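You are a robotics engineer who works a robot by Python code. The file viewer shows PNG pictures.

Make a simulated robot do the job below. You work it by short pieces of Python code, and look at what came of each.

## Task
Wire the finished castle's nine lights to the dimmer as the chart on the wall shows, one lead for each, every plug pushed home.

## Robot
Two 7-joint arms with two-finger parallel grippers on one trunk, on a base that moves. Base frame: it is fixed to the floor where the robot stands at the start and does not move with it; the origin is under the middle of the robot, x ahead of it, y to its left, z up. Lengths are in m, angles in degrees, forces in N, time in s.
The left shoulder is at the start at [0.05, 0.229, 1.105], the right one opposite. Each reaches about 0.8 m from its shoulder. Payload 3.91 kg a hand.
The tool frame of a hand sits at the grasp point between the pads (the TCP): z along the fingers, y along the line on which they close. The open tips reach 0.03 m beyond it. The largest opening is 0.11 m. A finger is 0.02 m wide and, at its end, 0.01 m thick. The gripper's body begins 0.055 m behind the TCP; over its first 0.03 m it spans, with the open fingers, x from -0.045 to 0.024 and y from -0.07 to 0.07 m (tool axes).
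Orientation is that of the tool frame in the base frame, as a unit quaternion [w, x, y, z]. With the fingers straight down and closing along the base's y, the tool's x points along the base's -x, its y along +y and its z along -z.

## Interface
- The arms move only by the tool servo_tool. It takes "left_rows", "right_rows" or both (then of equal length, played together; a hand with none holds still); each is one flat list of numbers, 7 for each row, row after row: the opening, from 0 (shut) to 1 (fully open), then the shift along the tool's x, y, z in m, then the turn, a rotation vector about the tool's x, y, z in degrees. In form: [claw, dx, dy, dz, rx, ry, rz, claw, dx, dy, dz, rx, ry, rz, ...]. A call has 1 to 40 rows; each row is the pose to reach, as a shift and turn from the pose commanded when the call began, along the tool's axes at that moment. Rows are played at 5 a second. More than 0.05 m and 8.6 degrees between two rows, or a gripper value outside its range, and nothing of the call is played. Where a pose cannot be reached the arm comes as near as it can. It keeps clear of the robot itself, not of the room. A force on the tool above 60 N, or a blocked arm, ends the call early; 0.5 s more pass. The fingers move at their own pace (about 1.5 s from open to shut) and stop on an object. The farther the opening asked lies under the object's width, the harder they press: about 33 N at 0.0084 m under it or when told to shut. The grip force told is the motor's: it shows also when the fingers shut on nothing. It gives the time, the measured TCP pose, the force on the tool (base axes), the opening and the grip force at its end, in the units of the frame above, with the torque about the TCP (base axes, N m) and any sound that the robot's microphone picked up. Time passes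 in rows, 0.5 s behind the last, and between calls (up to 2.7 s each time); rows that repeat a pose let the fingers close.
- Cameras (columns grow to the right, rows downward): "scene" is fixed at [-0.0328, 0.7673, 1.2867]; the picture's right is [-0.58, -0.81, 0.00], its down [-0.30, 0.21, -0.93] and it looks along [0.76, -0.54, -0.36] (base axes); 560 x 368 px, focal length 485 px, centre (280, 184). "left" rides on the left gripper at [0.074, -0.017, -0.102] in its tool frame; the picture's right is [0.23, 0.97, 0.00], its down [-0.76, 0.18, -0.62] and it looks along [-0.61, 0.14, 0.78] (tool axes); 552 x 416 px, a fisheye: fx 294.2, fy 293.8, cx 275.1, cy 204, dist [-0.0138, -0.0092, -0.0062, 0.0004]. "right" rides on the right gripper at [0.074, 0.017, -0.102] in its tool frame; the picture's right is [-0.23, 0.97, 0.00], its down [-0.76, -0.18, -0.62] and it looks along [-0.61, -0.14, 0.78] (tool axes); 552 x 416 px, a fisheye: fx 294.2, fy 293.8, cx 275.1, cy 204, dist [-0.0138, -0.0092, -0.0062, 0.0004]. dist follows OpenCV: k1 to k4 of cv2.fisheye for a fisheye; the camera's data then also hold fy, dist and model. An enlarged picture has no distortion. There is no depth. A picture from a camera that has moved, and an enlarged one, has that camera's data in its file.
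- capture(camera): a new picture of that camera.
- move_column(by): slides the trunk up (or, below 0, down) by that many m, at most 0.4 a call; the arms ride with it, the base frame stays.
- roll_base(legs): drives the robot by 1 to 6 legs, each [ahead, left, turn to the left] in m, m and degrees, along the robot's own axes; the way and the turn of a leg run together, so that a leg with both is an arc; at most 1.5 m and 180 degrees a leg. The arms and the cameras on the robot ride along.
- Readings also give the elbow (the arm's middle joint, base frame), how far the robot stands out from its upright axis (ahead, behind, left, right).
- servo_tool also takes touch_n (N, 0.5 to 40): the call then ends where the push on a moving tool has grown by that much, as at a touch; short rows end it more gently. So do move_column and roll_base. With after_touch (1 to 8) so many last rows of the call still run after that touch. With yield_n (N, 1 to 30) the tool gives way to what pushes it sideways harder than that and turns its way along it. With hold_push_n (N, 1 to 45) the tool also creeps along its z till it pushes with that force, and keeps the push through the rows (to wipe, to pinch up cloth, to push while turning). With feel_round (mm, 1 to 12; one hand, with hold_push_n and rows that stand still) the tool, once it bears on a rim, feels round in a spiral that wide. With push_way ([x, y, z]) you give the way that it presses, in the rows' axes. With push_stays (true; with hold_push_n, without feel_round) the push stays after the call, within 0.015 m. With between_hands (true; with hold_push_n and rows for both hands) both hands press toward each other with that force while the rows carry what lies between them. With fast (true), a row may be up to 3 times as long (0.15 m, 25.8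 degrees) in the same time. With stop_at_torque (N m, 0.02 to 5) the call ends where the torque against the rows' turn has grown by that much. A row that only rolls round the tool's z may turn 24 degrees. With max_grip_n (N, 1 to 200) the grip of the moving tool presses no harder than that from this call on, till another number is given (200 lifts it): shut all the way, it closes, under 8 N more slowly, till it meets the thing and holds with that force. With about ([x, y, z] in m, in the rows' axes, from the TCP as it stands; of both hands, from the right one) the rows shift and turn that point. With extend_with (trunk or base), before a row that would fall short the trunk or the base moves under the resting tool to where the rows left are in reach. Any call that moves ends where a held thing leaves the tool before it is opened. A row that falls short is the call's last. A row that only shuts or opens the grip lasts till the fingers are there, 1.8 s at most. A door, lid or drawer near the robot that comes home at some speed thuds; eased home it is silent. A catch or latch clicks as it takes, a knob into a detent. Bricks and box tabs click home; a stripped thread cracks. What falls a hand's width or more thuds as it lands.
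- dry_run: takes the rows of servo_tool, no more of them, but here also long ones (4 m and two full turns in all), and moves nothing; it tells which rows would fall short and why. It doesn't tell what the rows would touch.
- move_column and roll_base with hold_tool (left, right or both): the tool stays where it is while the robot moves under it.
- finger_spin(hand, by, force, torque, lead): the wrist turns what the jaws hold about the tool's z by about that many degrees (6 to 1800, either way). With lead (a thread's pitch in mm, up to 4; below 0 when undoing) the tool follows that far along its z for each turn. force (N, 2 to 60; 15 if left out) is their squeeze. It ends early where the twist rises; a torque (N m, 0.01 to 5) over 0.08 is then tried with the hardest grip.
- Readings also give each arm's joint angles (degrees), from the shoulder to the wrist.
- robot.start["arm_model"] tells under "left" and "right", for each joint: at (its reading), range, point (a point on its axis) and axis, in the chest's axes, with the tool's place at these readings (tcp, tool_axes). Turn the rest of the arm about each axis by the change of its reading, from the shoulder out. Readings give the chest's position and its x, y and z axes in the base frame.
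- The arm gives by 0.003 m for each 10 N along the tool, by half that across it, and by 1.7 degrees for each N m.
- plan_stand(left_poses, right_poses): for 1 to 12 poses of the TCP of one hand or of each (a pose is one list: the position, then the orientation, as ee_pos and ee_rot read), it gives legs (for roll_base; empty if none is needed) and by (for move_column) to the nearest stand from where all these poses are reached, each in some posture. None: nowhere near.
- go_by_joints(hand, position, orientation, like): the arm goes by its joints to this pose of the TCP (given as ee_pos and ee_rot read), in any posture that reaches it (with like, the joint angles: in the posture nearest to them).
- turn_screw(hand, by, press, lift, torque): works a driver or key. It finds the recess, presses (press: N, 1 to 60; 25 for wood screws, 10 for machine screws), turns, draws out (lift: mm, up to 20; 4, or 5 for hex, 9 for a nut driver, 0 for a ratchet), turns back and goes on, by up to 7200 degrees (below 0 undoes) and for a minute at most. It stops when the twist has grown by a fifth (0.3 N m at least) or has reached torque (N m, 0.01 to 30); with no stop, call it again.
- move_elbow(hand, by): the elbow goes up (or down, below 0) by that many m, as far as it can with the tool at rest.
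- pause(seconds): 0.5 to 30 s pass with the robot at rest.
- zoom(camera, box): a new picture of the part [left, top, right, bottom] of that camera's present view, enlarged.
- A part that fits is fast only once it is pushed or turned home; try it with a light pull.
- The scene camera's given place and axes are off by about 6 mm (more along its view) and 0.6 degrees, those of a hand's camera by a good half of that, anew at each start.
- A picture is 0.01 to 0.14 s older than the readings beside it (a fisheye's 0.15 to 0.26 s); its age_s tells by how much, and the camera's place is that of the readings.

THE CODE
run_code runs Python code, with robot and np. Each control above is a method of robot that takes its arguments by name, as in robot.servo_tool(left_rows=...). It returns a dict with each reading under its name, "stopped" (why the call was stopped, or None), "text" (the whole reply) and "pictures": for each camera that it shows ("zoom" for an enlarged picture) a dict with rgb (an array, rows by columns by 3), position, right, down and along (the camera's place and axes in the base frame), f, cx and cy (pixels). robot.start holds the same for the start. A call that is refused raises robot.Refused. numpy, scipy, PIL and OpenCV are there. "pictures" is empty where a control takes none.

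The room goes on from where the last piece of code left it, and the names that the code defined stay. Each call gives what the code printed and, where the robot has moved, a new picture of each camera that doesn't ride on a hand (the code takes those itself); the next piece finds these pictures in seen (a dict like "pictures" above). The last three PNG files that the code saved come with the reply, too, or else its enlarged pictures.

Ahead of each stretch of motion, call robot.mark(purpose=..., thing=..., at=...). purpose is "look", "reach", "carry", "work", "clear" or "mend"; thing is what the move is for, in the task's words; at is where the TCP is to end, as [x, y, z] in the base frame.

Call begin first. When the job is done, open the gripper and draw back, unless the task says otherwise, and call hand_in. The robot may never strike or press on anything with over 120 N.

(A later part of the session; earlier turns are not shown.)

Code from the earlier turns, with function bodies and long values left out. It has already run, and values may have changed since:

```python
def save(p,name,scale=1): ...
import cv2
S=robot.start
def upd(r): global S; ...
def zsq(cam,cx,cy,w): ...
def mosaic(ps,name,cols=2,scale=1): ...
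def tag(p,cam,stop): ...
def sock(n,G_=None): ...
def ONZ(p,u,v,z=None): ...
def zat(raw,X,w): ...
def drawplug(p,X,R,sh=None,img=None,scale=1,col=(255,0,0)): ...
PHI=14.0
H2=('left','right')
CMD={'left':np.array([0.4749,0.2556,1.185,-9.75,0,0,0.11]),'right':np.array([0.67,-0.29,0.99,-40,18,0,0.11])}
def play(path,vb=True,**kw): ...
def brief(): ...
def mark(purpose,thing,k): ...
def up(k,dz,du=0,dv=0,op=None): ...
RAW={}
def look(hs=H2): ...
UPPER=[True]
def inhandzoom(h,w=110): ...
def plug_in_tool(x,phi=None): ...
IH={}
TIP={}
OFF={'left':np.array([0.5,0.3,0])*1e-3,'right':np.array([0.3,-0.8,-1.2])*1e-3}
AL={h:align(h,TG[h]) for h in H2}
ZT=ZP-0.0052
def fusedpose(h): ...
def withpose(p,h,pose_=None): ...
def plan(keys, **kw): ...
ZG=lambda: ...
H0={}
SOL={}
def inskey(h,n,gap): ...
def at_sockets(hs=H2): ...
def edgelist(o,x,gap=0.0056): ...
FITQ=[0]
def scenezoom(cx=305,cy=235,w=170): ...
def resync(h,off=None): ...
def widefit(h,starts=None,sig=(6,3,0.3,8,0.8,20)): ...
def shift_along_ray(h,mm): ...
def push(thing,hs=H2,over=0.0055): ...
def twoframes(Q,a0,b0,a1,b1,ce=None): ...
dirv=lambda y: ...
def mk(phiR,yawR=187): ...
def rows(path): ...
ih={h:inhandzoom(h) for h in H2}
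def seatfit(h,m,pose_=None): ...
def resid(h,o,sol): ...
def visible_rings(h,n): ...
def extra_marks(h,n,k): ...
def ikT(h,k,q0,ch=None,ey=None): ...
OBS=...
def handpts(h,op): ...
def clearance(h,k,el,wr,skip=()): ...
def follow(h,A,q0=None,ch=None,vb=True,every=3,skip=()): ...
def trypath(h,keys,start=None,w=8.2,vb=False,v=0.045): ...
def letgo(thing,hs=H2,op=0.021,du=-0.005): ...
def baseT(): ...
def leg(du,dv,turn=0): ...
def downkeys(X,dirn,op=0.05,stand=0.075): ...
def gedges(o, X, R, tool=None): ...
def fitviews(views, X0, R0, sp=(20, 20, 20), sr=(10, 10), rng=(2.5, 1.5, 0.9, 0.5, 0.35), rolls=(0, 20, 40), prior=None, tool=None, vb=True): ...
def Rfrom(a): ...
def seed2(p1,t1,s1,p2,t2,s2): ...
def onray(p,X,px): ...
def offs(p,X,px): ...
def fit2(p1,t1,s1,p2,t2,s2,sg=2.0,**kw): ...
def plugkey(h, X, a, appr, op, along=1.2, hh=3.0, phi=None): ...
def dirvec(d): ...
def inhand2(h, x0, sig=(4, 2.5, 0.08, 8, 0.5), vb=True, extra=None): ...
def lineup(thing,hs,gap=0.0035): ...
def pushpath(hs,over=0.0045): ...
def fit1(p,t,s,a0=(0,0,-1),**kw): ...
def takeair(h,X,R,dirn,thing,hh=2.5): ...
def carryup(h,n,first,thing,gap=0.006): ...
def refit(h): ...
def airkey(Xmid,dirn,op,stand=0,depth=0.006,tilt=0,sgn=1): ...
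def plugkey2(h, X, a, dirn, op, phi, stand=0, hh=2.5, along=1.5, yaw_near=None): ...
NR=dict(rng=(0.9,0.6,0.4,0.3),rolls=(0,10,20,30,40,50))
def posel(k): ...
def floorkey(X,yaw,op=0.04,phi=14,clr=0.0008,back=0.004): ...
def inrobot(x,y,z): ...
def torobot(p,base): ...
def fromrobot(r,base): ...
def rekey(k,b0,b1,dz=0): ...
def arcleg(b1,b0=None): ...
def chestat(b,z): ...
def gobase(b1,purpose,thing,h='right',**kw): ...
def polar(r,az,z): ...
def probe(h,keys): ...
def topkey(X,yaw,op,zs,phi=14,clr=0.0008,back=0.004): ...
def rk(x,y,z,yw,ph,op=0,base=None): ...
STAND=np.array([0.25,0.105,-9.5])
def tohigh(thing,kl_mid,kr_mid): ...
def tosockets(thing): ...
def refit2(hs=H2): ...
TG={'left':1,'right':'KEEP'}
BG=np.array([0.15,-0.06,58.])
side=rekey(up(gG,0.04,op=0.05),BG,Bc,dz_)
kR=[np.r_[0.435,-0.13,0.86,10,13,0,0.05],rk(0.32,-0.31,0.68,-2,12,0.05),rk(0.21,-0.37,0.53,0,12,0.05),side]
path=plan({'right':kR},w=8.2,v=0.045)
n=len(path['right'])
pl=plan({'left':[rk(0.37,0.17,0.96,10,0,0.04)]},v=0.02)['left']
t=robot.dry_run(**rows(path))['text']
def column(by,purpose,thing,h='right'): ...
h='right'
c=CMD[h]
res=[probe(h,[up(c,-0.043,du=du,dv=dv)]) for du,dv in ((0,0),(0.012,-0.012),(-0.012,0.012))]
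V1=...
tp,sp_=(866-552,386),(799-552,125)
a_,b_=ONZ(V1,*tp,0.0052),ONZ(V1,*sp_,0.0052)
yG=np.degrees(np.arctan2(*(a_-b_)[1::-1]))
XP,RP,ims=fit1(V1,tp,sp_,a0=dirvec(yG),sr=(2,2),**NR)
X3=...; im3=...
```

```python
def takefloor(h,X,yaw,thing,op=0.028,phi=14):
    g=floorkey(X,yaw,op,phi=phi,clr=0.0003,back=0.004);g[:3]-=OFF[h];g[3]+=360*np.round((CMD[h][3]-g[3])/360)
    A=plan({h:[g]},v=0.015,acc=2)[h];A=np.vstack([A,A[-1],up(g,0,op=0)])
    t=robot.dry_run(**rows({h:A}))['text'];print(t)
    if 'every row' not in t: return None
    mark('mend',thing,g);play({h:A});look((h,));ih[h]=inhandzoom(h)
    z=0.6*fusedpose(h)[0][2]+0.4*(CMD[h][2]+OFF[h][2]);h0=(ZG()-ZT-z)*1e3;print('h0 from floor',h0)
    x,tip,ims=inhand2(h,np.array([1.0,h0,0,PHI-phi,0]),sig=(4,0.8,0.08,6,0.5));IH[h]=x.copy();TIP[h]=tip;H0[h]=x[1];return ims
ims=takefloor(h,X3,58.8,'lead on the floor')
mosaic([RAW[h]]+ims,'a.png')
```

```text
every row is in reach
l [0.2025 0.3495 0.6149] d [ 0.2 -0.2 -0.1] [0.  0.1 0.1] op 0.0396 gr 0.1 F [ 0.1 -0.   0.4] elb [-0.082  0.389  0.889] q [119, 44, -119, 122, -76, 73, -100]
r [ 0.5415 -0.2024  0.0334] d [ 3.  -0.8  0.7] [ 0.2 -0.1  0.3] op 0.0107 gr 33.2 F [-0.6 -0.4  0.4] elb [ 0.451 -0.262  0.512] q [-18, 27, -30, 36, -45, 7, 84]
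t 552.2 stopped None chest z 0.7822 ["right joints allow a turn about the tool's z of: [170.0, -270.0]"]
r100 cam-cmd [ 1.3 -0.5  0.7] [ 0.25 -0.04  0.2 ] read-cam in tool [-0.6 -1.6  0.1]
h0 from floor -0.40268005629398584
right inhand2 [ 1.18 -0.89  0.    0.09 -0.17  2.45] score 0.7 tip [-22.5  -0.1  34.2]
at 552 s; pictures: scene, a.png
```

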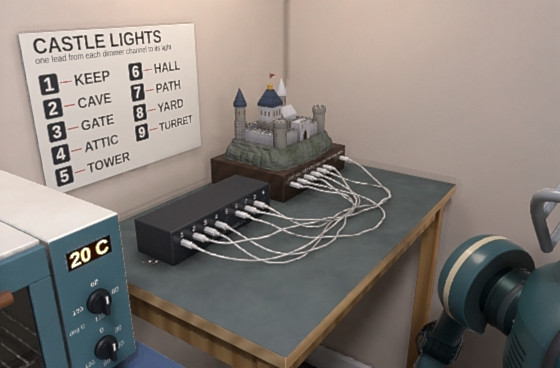

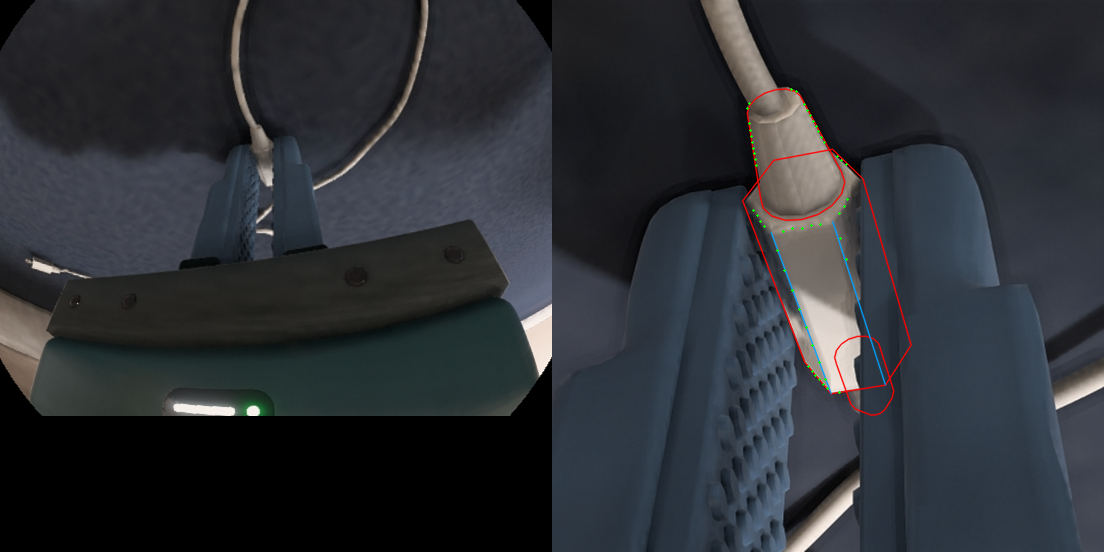

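```python
th='lead from the floor'
k=up(CMD[h],0.04);mark('mend',th,k);play(plan({h:[k]},v=0.025))
HAND=np.array([-0.007,0.105,-9.6])
gobase(HAND,'mend',th)
column(1.125-S['chest position'][2],'mend',th)
Bc=np.array(baseT());look()
for a in H2: withpose(RAW[a],a)
mosaic([RAW['left'],RAW['right']],'a.png')
```

```text
l [0.2025 0.3495 0.615 ] d [ 0.2 -0.2  0. ] [0.  0.1 0.1] op 0.0396 gr 0.1 F [ 0.2 -0.3  0.2] elb [-0.082  0.389  0.889] q [119, 44, -119, 122, -76, 73, -100]
r [ 0.5406 -0.2007  0.0731] d [2.  0.9 0.4] [ 0.2 -0.1  0.3] op 0.0107 gr 32.9 F [ 0.8 -0.3  0.2] elb [ 0.499 -0.298  0.552] q [-21, 42, -48, 57, -36, -6, 96]
t 553.5 stopped None chest z 0.7822 ["right joints allow a turn about the tool's z of: [220.0, -340.0]"]
l [0.3884 0.2097 0.6158] d [0. 0. 0.] [0. 0. 0.] op 0.0396 gr 0.1 F [-0.4 -0.1  0. ] elb [0.318 0.489 0.89 ] q [119, 44, -119, 122, -76, 73, -100]
r [ 0.0075 -0.3105  0.0723] d [0. 0. 0.] [0. 0. 0.] op 0.0107 gr 32.9 F [-0.  -0.1 -0.1] elb [-0.102 -0.309  0.553] q [-21, 41, -48, 57, -36, -6, 95]
t 556.8 stopped None chest z 0.7831 []
base [-0.006  0.103 -9.3  ] [0.422, 0.295, 0.501, 0.494]
l [0.3897 0.2103 0.9559] d [0. 0. 0.] [0. 0. 0.] op 0.0396 gr 0.0 F [0.7 0.4 0.5] elb [0.319 0.49  1.231] q [119, 44, -119, 122, -76, 73, -100]
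r [ 0.0071 -0.3095  0.4145] d [0. 0. 0.] [0. 0. 0.] op 0.0107 gr 33.0 F [-0.4 -0.1  0. ] elb [-0.1   -0.309  0.892] q [-21, 41, -48, 57, -36, -6, 95]
t 561.6 stopped None chest z 1.1249 []
[-0.344, 0.159] [0.422, 0.295, 0.501, 0.494]
l101 cam-cmd [-0.3 -1.7  1.2] [-0.19 -0.04 -0.  ] read-cam in tool [-0.3  1.7  1.2]
r101 cam-cmd [ 2.  -1.1 -2. ] [-0.01  0.05 -0.05] read-cam in tool [ 1.6  0.8 -2.5]
at 562 s; pictures: scene, a.png
```

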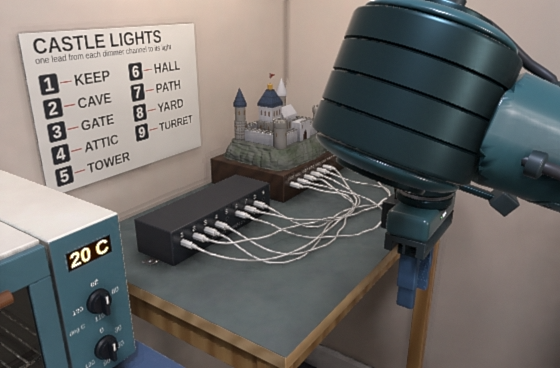

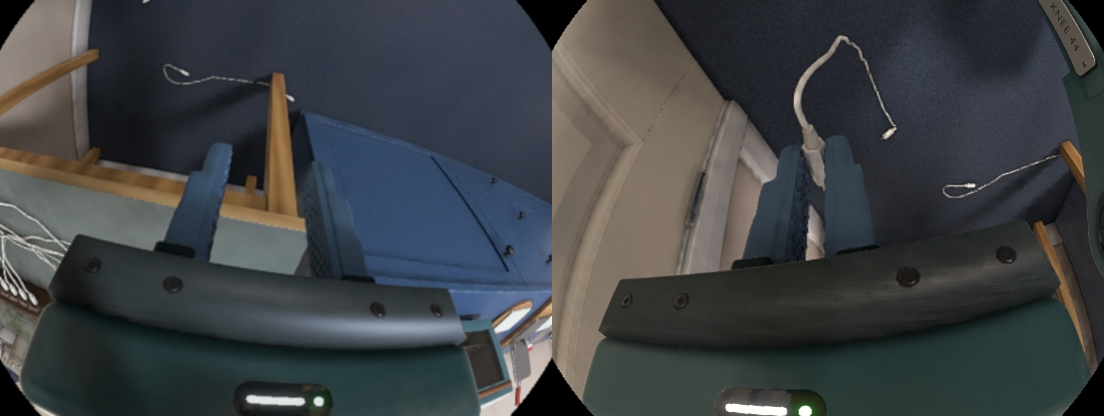

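```python
def liftboth(thing):
    XH=np.array([0.43,0.072,0.597]);kLs=airkey(XH,-72,0.04,stand=0.08,sgn=1);kRh=np.r_[0.445,0.06,1.22,-22,32,0,0]
    kk={'left':[np.r_[0.385,0.215,0.86,30,-18,0,0.04],np.r_[0.385,0.22,0.72,72,-50,0,0.04],kLs],
        'right':[np.r_[0.27,-0.27,0.60,-8,16,0,0],np.r_[0.41,-0.15,0.90,-12,22,0,0],kRh]}
    path=plan(kk,w=8.0,v=0.042,acc=4)
    for a in H2: follow(a,path[a],every=40)
    t=robot.dry_run(**rows(path))['text'];print(len(path['left']),t)
    if 'every row' in t:
        mark('reach',thing,airkey(XH,-72,0.04));play(path)
liftboth('other plug of the lead from the floor')
```

```text
0 [ 0.39   0.21   0.954  1.68  -0.144] [ 119   44 -120  122  -76   72  -99] 0.0 0.0 elb [0.32 0.49 1.23] wr [0.39 0.21 1.14] clear 0.168 top 0
28 [  0.398   0.17    0.607 108.    -76.   ] [  18   37  -71   63    2   39 -151] 0.0 0.0 elb [0.19 0.48 0.88] wr [0.34 0.35 0.65] clear 0.099 legL 4
worst (np.float64(0.044), 'top', 3, 13)
0 [ 0.017 -0.309  0.419 -8.69  13.781] [-19  43 -52  59 -32  -8  95] 0.0 0.0 elb [-0.09 -0.32  0.9 ] wr [-0.03 -0.3   0.6 ] clear 0.147 wall 15
28 [  0.445   0.06    1.22  -22.     32.   ] [ 116    3  -72   82   81 -113   88] 0.0 0.0 elb [ 0.28 -0.17  1.27] wr [0.35 0.1  1.38] clear 0.294 wall 15
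worst (np.float64(0.057), 'wall', 15, 11)
29 every row is in reach
l [0.3981 0.1692 0.6087] d [-0.1 -0.9  1.9] [ 0.   0.1 -0.1] op 0.0396 gr 0.0 F [-0.  -0.4  0.5] elb [0.193 0.481 0.88 ] q [19, 37, -71, 64, 3, 38, -151]
r [0.4423 0.0613 1.2238] d [-2.7  1.3  3.8] [ 0.1 -0.1  0.2] op 0.0107 gr 32.9 F [-0.5  0.1 -0.2] elb [ 0.246 -0.174  1.313] q [128, 5, -86, 82, 94, -102, 88]
t 570.7 stopped None chest z 1.1244 ["left joints allow a turn about the tool's z of: [50.0, -350.0]", "right joints allow a turn about the tool's z of: [80.0, -260.0]"]
at 571 s; pictures: scene
```

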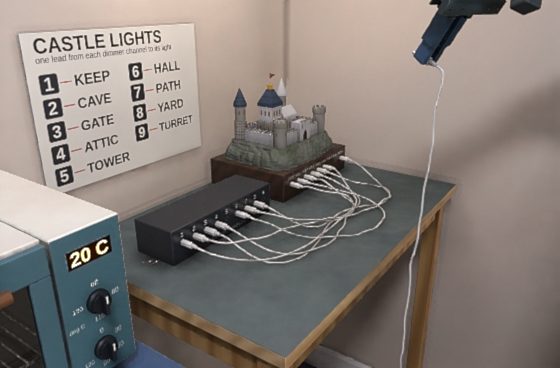

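```python
h='left';look((h,));withpose(RAW[h],h);OFF[h]=fusedpose(h)[0]-CMD[h][:3]
V1=withpose(tag(zsq(h,275,85,170),h,RAW[h]['stop']),h);mosaic([RAW[h],V1],'a.png')
```

```text
l102 cam-cmd [-1.2  0.   2.5] [-0.12  0.2  -0.05] read-cam in tool [-0.2 -0.8  1.3]
at 572 s; pictures: a.png
```

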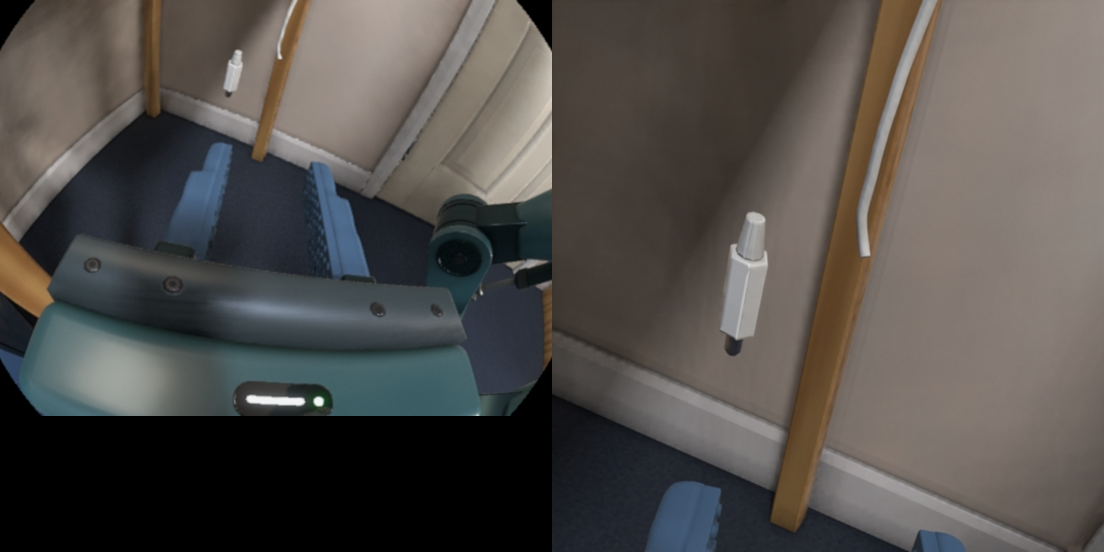

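```python
upd(robot.pause(seconds=6))
look((h,));withpose(RAW[h],h);V1=withpose(tag(zsq(h,262,80,120),h,RAW[h]['stop']),h)
upd(robot.pause(seconds=0.7))
look((h,));withpose(RAW[h],h);V2=withpose(tag(zsq(h,262,80,120),h,RAW[h]['stop']),h);OFF[h]=fusedpose(h)[0]-CMD[h][:3]
mosaic([V1,V2],'a.png')
```

```text
l103 cam-cmd [-1.2  0.1  2.5] [-0.12  0.21 -0.05] read-cam in tool [-0.2 -0.8  1.1]
l104 cam-cmd [-1.2  0.1  2.5] [-0.12  0.21 -0.05] read-cam in tool [-0.2 -0.8  1.1]
at 581 s; pictures: scene, a.png
```

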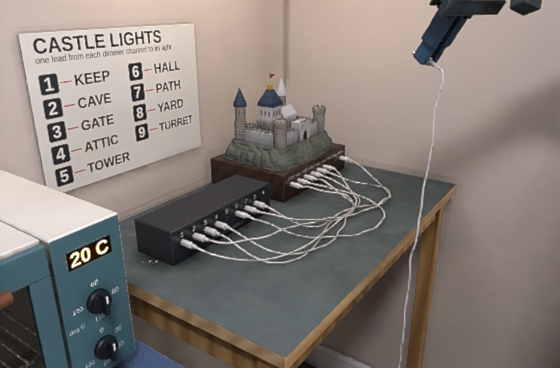

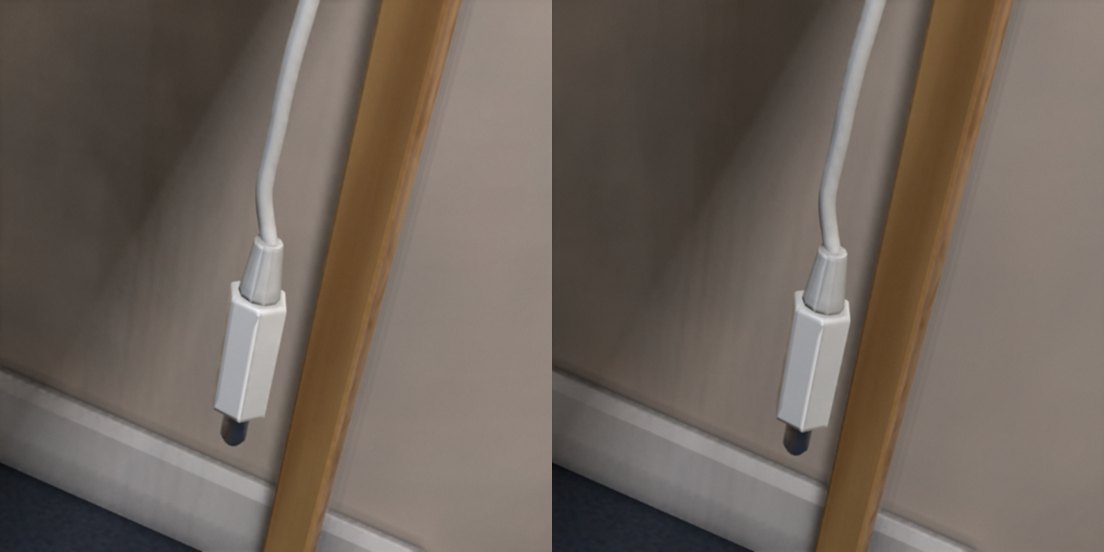

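```python
X1,R1,i1=fit1(V1,(233,437),(269,243),sr=(3,3),**NR);q1=FITQ[0]
X2,R2,i2=fit1(V2,(795-552,447),(833-552,252),sr=(3,3),**NR);q2=FITQ[0];print((X1-X2)*1e3)
ims=i1+i2
if min(q1,q2)>0.58 and np.linalg.norm(X1-X2)<0.007:
    ims+=takeair(h,(X1+X2)/2,Rfrom(R1[:,0]+R2[:,0]),-72,'other plug of the lead from the floor',hh=3.0)
mosaic(ims,'a.png',cols=3)
```

```text
score 0.66 shoulder [0.4506 0.0629 0.5803] axis [-0.002  0.04  -0.999] offs [-0. -0.]
score 0.7 shoulder [0.4473 0.0646 0.5804] axis [-0.004  0.035 -0.999] offs [-0. -0.]
[ 3.3208 -1.6688 -0.111 ]
l [0.4394 0.0851 0.6013] d [-2.8 -0.8  0.1] [-0.  -0.1  0.2] op 0.0105 gr 33.0 F [ 0.  -0.2 -0.2] elb [0.228 0.408 0.863] q [26, 24, -74, 53, -1, 33, -146]
r [0.4425 0.0611 1.2234] d [-2.5  1.1  3.4] [ 0.1 -0.1  0.2] op 0.0104 gr 33.6 F [-0.2  0.6 -0.7] elb [ 0.246 -0.176  1.314] q [128, 5, -86, 82, 94, -102, 88]
t 584.1 stopped None chest z 1.1244 ["left joints allow a turn about the tool's z of: [40.0, -350.0]"]
l105 cam-cmd [-1.6 -1.   2.2] [-0.15 -0.23  0.09] read-cam in tool [-2.2  1.1  0. ]
left inhand2 [ -5.45   4.03   0.01 -24.13  -0.89 -12.85] score 0.38 tip [-13.3  -0.3  36. ]
at 584 s; pictures: scene, a.png
```

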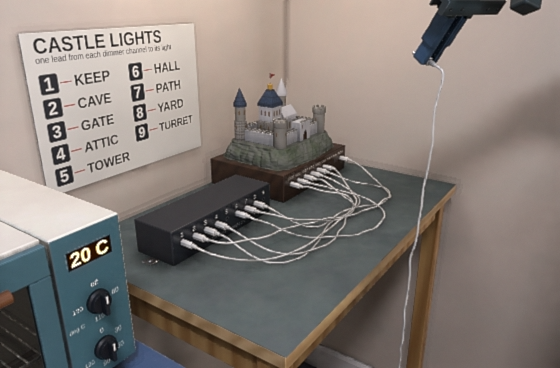

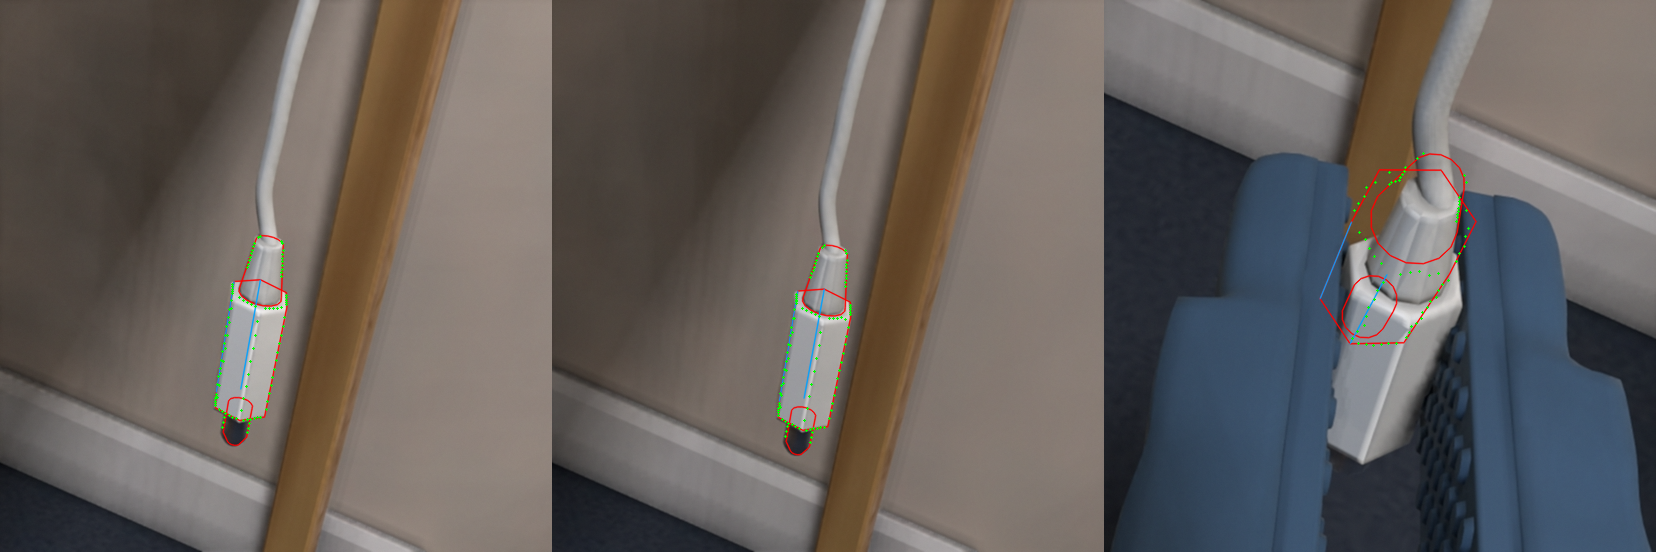

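```python
def multi2(h,starts,sig=(4,3,0.08,6,0.5)):
    out=[]
    for s_ in starts:
        x,tip,ims=inhand2(h,np.array(s_,float),sig=sig,vb=False);out.append((FITQ[0],x,tip,ims))
    out.sort(key=lambda o:-o[0])
    for o in out[:4]: print(round(o[0],2),o[1].round(1),(o[2]*1e3).round(1))
    _,x,tip,ims=out[0];IH[h]=x.copy();TIP[h]=tip;H0[h]=x[1];return ims
ims=multi2(h,[(a,b,0,0,0) for a,b in ((1.5,10),(4,8),(6,6),(0,12),(8,4))])
mosaic(ims,'a.png')
```

```text
0.65 [-3.2 13.7  0.1 -2.8 -0.1 22.1] [-21.5   0.   20.1]
0.61 [-3.  13.4  0.1 -3.3 -0.2 21.3] [-21.6   0.   20.6]
0.59 [-3.  13.5  0.1 -3.3 -0.2 21. ] [-21.6   0.   20.5]
0.58 [-3.5 13.9  0.1 -4.  -0.  21.4] [-21.2   0.   20.3]
at 584 s; pictures: a.png
```

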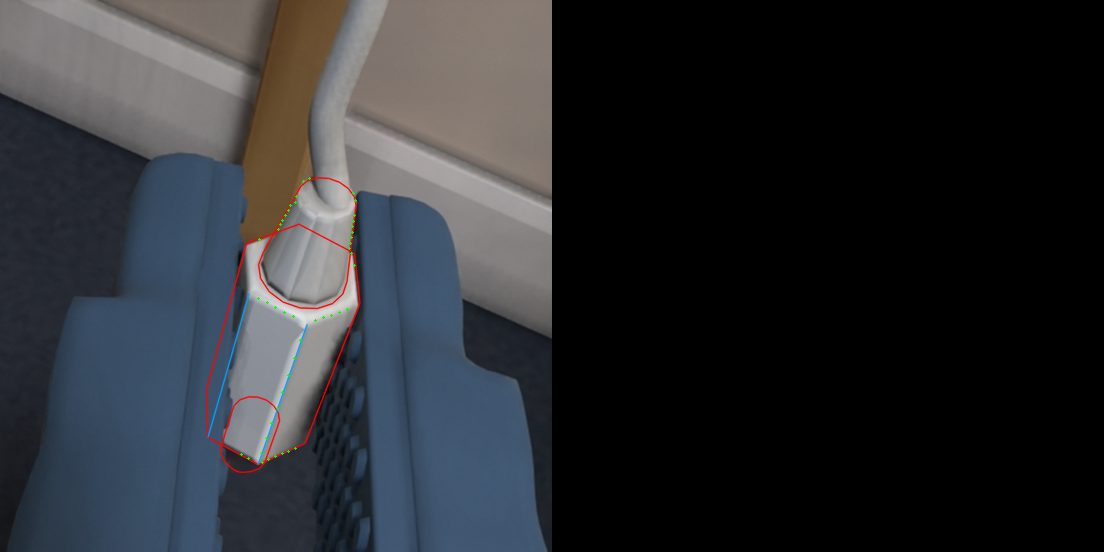

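```python
p_,R_=fusedpose(h);OFF[h]=p_-CMD[h][:3];Xt,Rt=plug_in_tool(IH[h]);XP=p_+R_@Xt;aP=R_@Rt[:,0];print(XP,aP)
g=plugkey(h,XP,aP,dirvec(-72),0.024,along=1.5,hh=3.0);print((g-CMD[h]).round(4))
A=np.array([up(CMD[h],0,op=0.024),(g+up(CMD[h],0,op=0.024))/2,g,g,up(g,0,op=0)])
mark('mend','other plug of the lead from the floor',g);play({h:A});look((h,));ih[h]=inhandzoom(h)
ims=multi2(h,[(1.5,3,0,0,0),(1.5,6,0,0,0),(1.5,0,0,0,0)]);mosaic(ims,'a.png')
```

```text
[0.4442 0.0724 0.5841] [ 0.0135 -0.0112 -0.9998]
[-0.0035  0.0104  0.0039  0.     -2.9535 -0.0464  0.024 ]
l [0.437  0.0964 0.6056] d [-1.7  0.1  0.5] [ 0.1  0.1 -0.1] op 0.0104 gr 33.1 F [0.1 0.2 0.1] elb [0.223 0.411 0.865] q [25, 25, -72, 53, 0, 37, -148]
r [0.4425 0.0611 1.2234] d [-2.5  1.1  3.4] [ 0.1 -0.1  0.2] op 0.0104 gr 33.2 F [-0.8  0.3 -0.7] elb [ 0.246 -0.176  1.314] q [128, 5, -86, 82, 94, -102, 88]
t 586.0 stopped None chest z 1.1244 ["left joints allow a turn about the tool's z of: [40.0, -350.0]"]
l106 cam-cmd [-0.9  0.7  2.1] [-0.12  0.07 -0.15] read-cam in tool [-1.5  0.9  0.6]
0.57 [  1.6   4.1   0.   -0.7  -0.1 -27.5] [-24.   -0.   29.8]
0.57 [  1.7   3.9   0.   -0.5  -0.1 -27.7] [-24.2  -0.   29.9]
0.55 [  1.3   4.3   0.   -1.   -0.  -27.3] [-23.8   0.   29.6]
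at 586 s; pictures: scene, a.png
```

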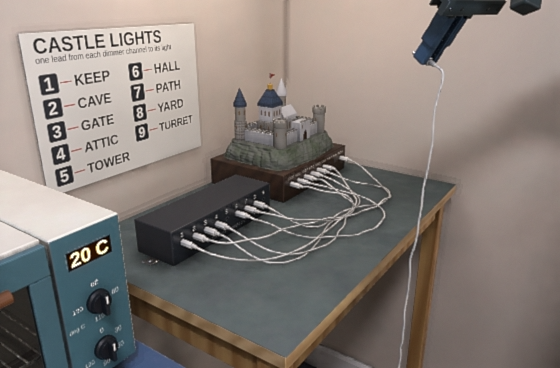

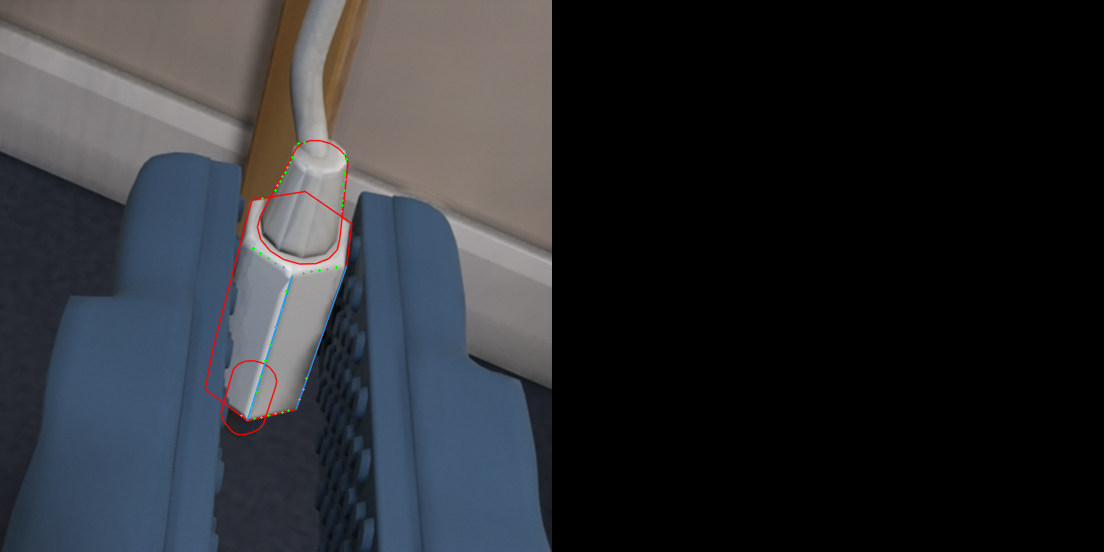

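```python
OBS['frame']=([0.0,-0.6,0],[0.22,-0.51,2.1])
def tohigh(thing,kl_mid,kr_mid,vl,vr):
    du=STAND[0]-baseT()[0];hv={}
    for a,s,v_ in (('left',1,vl),('right',-1,vr)):
        p_=inskey(a,TG[a],0.006);hv[a]=np.r_[0.68-du,v_,1.065,s*12,p_[4],0,0]
    path=plan({'left':kl_mid+[hv['left']],'right':kr_mid+[hv['right']]},w=8.2,v=0.045)
    for a in H2: follow(a,path[a],vb=False)
    print('max gap',np.linalg.norm(path['left'][:,:3]-path['right'][:,:3],axis=1).max().round(3))
    t=robot.dry_run(**rows(path))['text'];print(t)
    if 'every row' not in t: return False
    mark('carry',thing,hv['right']);play(path);return True
TG={'left':5,'right':'TOWER'};th='lead from channel 5 to TOWER'
if tohigh(th,[np.r_[0.40,0.14,0.80,80,-40,0,0]],[np.r_[0.44,-0.11,1.16,-17,24,0,0]],0.13,-0.27):
    gobase(STAND,'carry',th)
    kk={}
    for a,s,vm in (('left',1,0.08),('right',-1,-0.36)):
        p_=inskey(a,TG[a],0.006);kk[a]=[np.r_[0.715,vm,0.98,s*6,p_[4],0,0],np.r_[p_[:3]+[-0.02,0,0.03],s*1.0,p_[4],0,0],p_]
    path=plan(kk,w=8.2,v=0.04,hold=1)
    for a in H2: follow(a,path[a],every=4,skip=('boxes',))
    p2={a:np.vstack([path[a],up(path[a][-1],0,du=0.021)]) for a in H2}
    print(robot.dry_run(**rows(p2))['text'])
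    look();mosaic([RAW['left'],RAW['right']],'a.png')
```

```text
worst (np.float64(0.047), 'top', 3, 6)
worst (np.float64(0.029), 'frame', 15, 18)
max gap 0.601
every row is in reach
l [0.4216 0.1306 1.0636] d [-2.   0.6 -1.4] [0.  0.  0.4] op 0.0103 gr 32.6 F [-0.3  0.6  1.3] elb [0.298 0.398 1.331] q [137, 24, -120, 110, -66, 72, -86]
r [ 0.421  -0.268   1.0658] d [-2.5  2.   0.8] [-0.3  0.5 -0.2] op 0.0104 gr 32.8 F [ 0.1 -0.1  0. ] elb [ 0.127 -0.413  1.18 ] q [109, 60, -92, 103, 92, -93, 46]
t 593.2 stopped None chest z 1.1254 ["left joints allow a turn about the tool's z of: [90.0, -280.0]", "right joints allow a turn about the tool's z of: [120.0, -210.0]"]
l [0.6749 0.1329 1.0651] d [0. 0. 0.] [0. 0. 0.] op 0.0103 gr 33.0 F [-0.8  0.9 -0.7] elb [0.552 0.401 1.328] q [137, 24, -120, 111, -66, 72, -86]
r [ 0.675  -0.2653  1.0656] d [0. 0. 0.] [0. 0. 0.] op 0.0104 gr 32.9 F [ 0.2  0.  -0.2] elb [ 0.379 -0.406  1.178] q [109, 60, -92, 103, 92, -93, 46]
t 595.3 stopped None chest z 1.1254 []
base [ 0.248  0.11  -9.3  ] [0.513, 0.295, 0.405, 0.55]
0 [ 0.677  0.127  1.058 11.377 14.758] [ 136   23 -120  110  -67   71  -85] 0.0 0.0 elb [0.56 0.4  1.33] wr [0.63 0.12 1.24] clear 0.206 top 5
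4 [ 0.722  0.076  0.969  5.169 14.685] [ 122   12 -124   99  -75   62  -89] 0.0 0.0 elb [0.6  0.33 1.28] wr [0.67 0.07 1.15] clear 0.117 top 0
8 [ 0.789  0.061  0.882  0.    14.685] [ 108    7 -128   81  -80   56 -102] 0.0 0.0 elb [0.63 0.3  1.21] wr [0.74 0.06 1.07] clear 0.029 top 0
9 [ 0.789  0.061  0.882  0.    14.685] [ 108    7 -128   81  -80   56 -102] 0.0 0.0 elb [0.63 0.3  1.21] wr [0.74 0.06 1.07] clear 0.029 top 0
worst (np.float64(0.029), 'top', 0, 8)
0 [  0.677  -0.275   1.059 -11.897  14.216] [108  61 -92 102  92 -92  44] 0.0 0.0 elb [ 0.38 -0.41  1.18] wr [ 0.63 -0.27  1.24] clear 0.057 wall 15
4 [ 0.722 -0.367  0.97  -5.143 13.912] [ 98  61 -96  83  89 -78  18] 0.0 0.0 elb [ 0.38 -0.41  1.15] wr [ 0.68 -0.36  1.15] clear 0.055 wall 15
8 [ 0.789 -0.392  0.888 -0.    13.912] [ 87  47 -96  57  93 -68   0] 0.0 0.0 elb [ 0.45 -0.37  1.11] wr [ 0.74 -0.39  1.07] clear 0.036 top 0
9 [ 0.789 -0.392  0.888 -0.    13.912] [ 87  47 -96  57  93 -68   0] 0.0 0.0 elb [ 0.45 -0.37  1.11] wr [ 0.74 -0.39  1.07] clear 0.036 top 0
worst (np.float64(0.036), 'top', 0, 9)
every row is in reach
l107 cam-cmd [ 0.4 -0.3  0.1] [ 0.03 -0.16  0.11] read-cam in tool [ 0.3  0.4 -0. ]
r107 cam-cmd [ 0.8 -2.1 -1.2] [0.1  0.06 0.03] read-cam in tool [ 0.9  1.9 -1.4]
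at 596 s; pictures: scene, a.png
```

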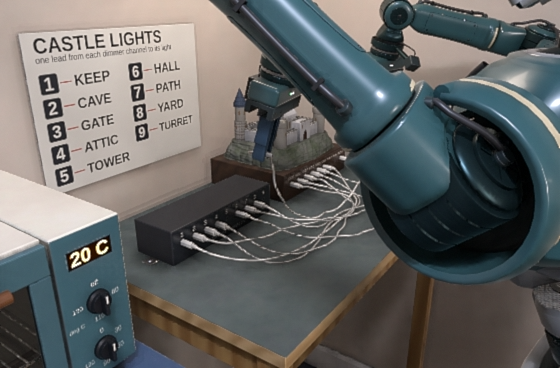

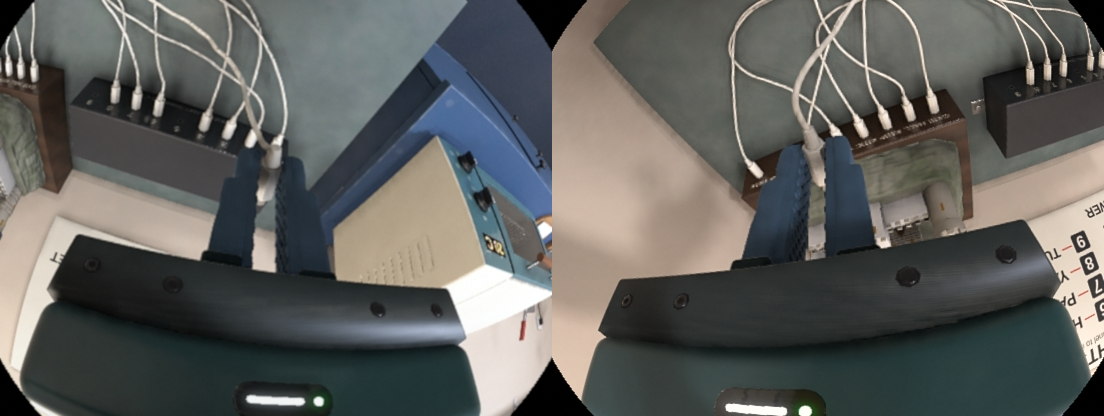

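```python
mark('carry',th,kk['right'][-1]);play(path);refit2()
zs=scenezoom(232,226,60)
img=cv2.resize(zs['rgb'],None,fx=2,fy=2,interpolation=cv2.INTER_CUBIC);UPPER[0]=False
p_,R_=SOL['left'];Xt,Rt=plug_in_tool(IH['left'])
drawplug(zs,p_+R_@Xt,R_@Rt,img=img,scale=2)
for m in (2,3,4): drawplug(zs,sock(m),np.eye(3),img=img,scale=2,col=(0,255,0))
UPPER[0]=True;save({'rgb':img},'b.png')
```

```text
l [0.7872 0.0611 0.8804] d [-1.8 -0.3 -1.3] [ 0.1  0.  -0.1] op 0.0103 gr 32.7 F [ 0.8 -0.2 -0.3] elb [0.633 0.305 1.204] q [108, 8, -127, 82, -81, 56, -101]
r [ 0.7891 -0.3935  0.8878] d [ 0.1 -1.6 -0.4] [-0. -0.  0.] op 0.0104 gr 33.3 F [-0.2  0.2  1. ] elb [ 0.445 -0.374  1.108] q [87, 47, -95, 56, 92, -69, 0]
t 598.8 stopped None chest z 1.1252 ["left joints allow a turn about the tool's z of: [70.0, -280.0]", "right joints allow a turn about the tool's z of: [170.0, -170.0]"]
l108 cam-cmd [-2.3  0.9  0.1] [ 0.05 -0.04 -0.22] read-cam in tool [-0.2 -1.1  1.6]
r108 cam-cmd [-1.3 -2.9 -1.5] [ 0.02 -0.07  0.1 ] read-cam in tool [-1.6  1.3 -0.8]
left inhand2 [  1.04   3.99  -0.01   0.3    0.33 -27.69] score 0.8 tip [-23.6   0.1  29.4]
left 5 marks 4 maxres 0.4 tip-socket mm [-8.77  0.58 -1.47] axis yaw/pitch [0.3 0.9] inhand [ 1.1  4.  -0.1  0.2  0.1 31.3] OFF [-2.3  0.3 -1.4] vs readings [-0.2 -0.   0.2]
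right inhand2 [ 1.45 -0.85 -0.03  0.22 -0.23  2.72] score 0.66 tip [-22.8  -0.1  34.2]
right TOWER marks 4 maxres 0.6 tip-socket mm [-6.3  -2.24  0.  ] axis yaw/pitch [-0.3  0.2] inhand [ 1.4 -0.9 -0.1  0.3 -0.3  2.5] OFF [-0.7 -2.5 -1.3] vs readings [-0.1 -0.3  0. ]
at 615 s; pictures: scene, a.png, b.png
```

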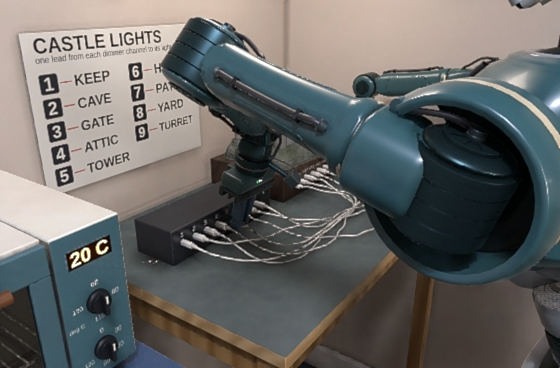

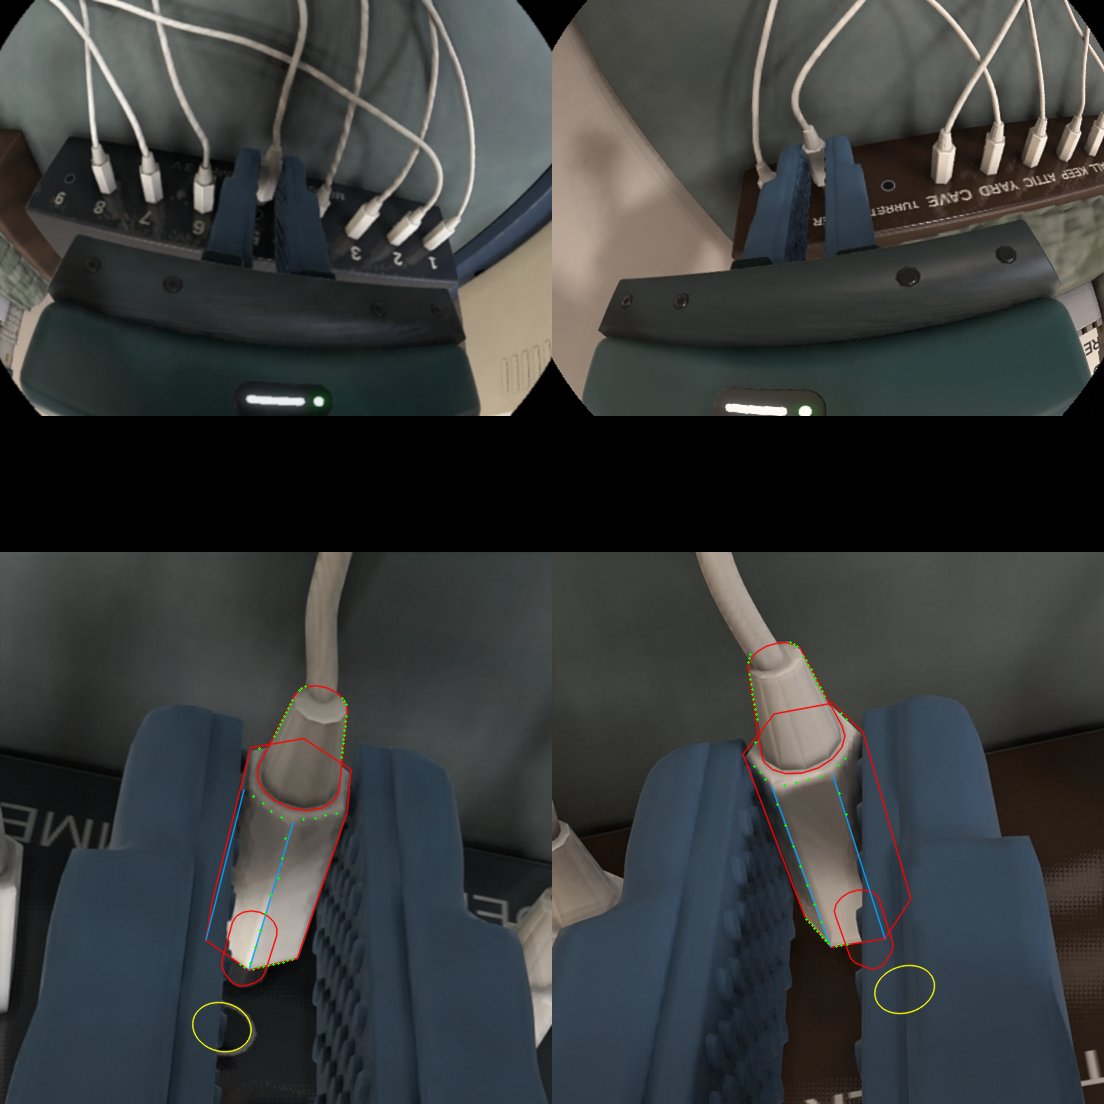

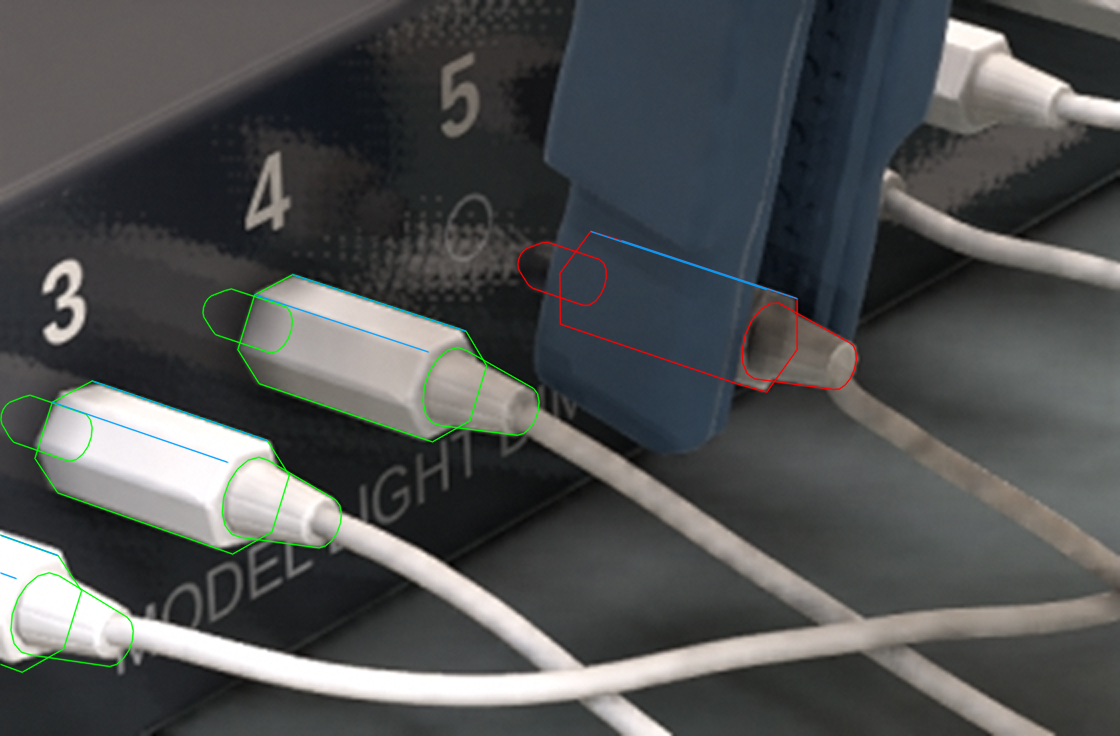

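```python
AL['right'][0][1]*=0.7
lineup(th,H2,gap=0.003)
if all(np.abs(AL[a][0][1:]).max()<0.0014 for a in H2):
    for a in H2: AL[a][0][1:]*=0.8
    push(th,H2,over=0.0062)
```

```text
l109 cam-cmd [-0.2  0.3 -0.3] [ 0.01 -0.06 -0.06] read-cam in tool [1.6 1.1 2.2]
r109 cam-cmd [-0.5 -2.1 -0.4] [-0.06 -0.07  0.14] read-cam in tool [-0.3  0.2  1.8]
left 5 marks 4 maxres 0.5 tip-socket mm [-1.97 -0.08 -0.67] axis yaw/pitch [0.1 0.2] inhand [  1.    4.   -0.    0.3   0.1 -28.1] OFF [-1.2  0.2 -2.1] vs readings [-0.4 -0.7  0.5]
right TOWER marks 4 maxres 0.7 tip-socket mm [-2.91  0.05 -0.07] axis yaw/pitch [-0.2  0.2] inhand [ 1.4 -0.9 -0.1  0.4 -0.2  2.7] OFF [-0.6 -1.9 -1.4] vs readings [-0.5  0.1  0.2]
l [0.8064 0.0621 0.8827] d [-5.8  1.4 -1.4] [ 0.2 -0.7  0.1] op 0.0103 gr 33.3 F [-11.9   2.6   2.2] elb [0.635 0.3   1.195] q [105, 7, -126, 74, -78, 59, -108]
r [ 0.804  -0.3913  0.8884] d [-6.4 -0.9  0.2] [-0.2 -0.9  0.2] op 0.0104 gr 33.0 F [-12.2   0.2   0.4] elb [ 0.467 -0.355  1.105] q [86, 42, -94, 48, 93, -70, -4]
t 627.0 stopped None chest z 1.1239 ["left joints allow a turn about the tool's z of: [60.0, -280.0]", "right joints allow a turn about the tool's z of: [170.0, -160.0]", 'heard: snap, snap']
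l110 cam-cmd [-5.8  1.6 -0.5] [ 0.14 -0.64  0.24] read-cam in tool [ 0.1 -0.2  0.9]
r110 cam-cmd [-5.1 -2.4 -0.2] [ 0.05 -0.96  0.07] read-cam in tool [ 1.2  1.5 -0.6]
left 5 marks 4 maxres 0.4 tip-socket mm [ 9.17  0.14 -0.11] axis yaw/pitch [ 0.2 -0.3] inhand [  0.9   4.   -0.    0.1   0.1 -28. ] OFF [-7.   0.3 -1.8] vs readings [-1.2 -1.2  0.2]
left depth mm 9.0
right TOWER marks 4 maxres 0.7 tip-socket mm [ 9.31 -0.18  0.06] axis yaw/pitch [-0.2 -0.5] inhand [ 1.4 -0.9 -0.1  0.3 -0.3  2.6] OFF [-6.2 -2.  -1. ] vs readings [-0.4 -0.4 -0.6]
right depth mm 9.4
home
at 637 s; pictures: scene, a.png
```

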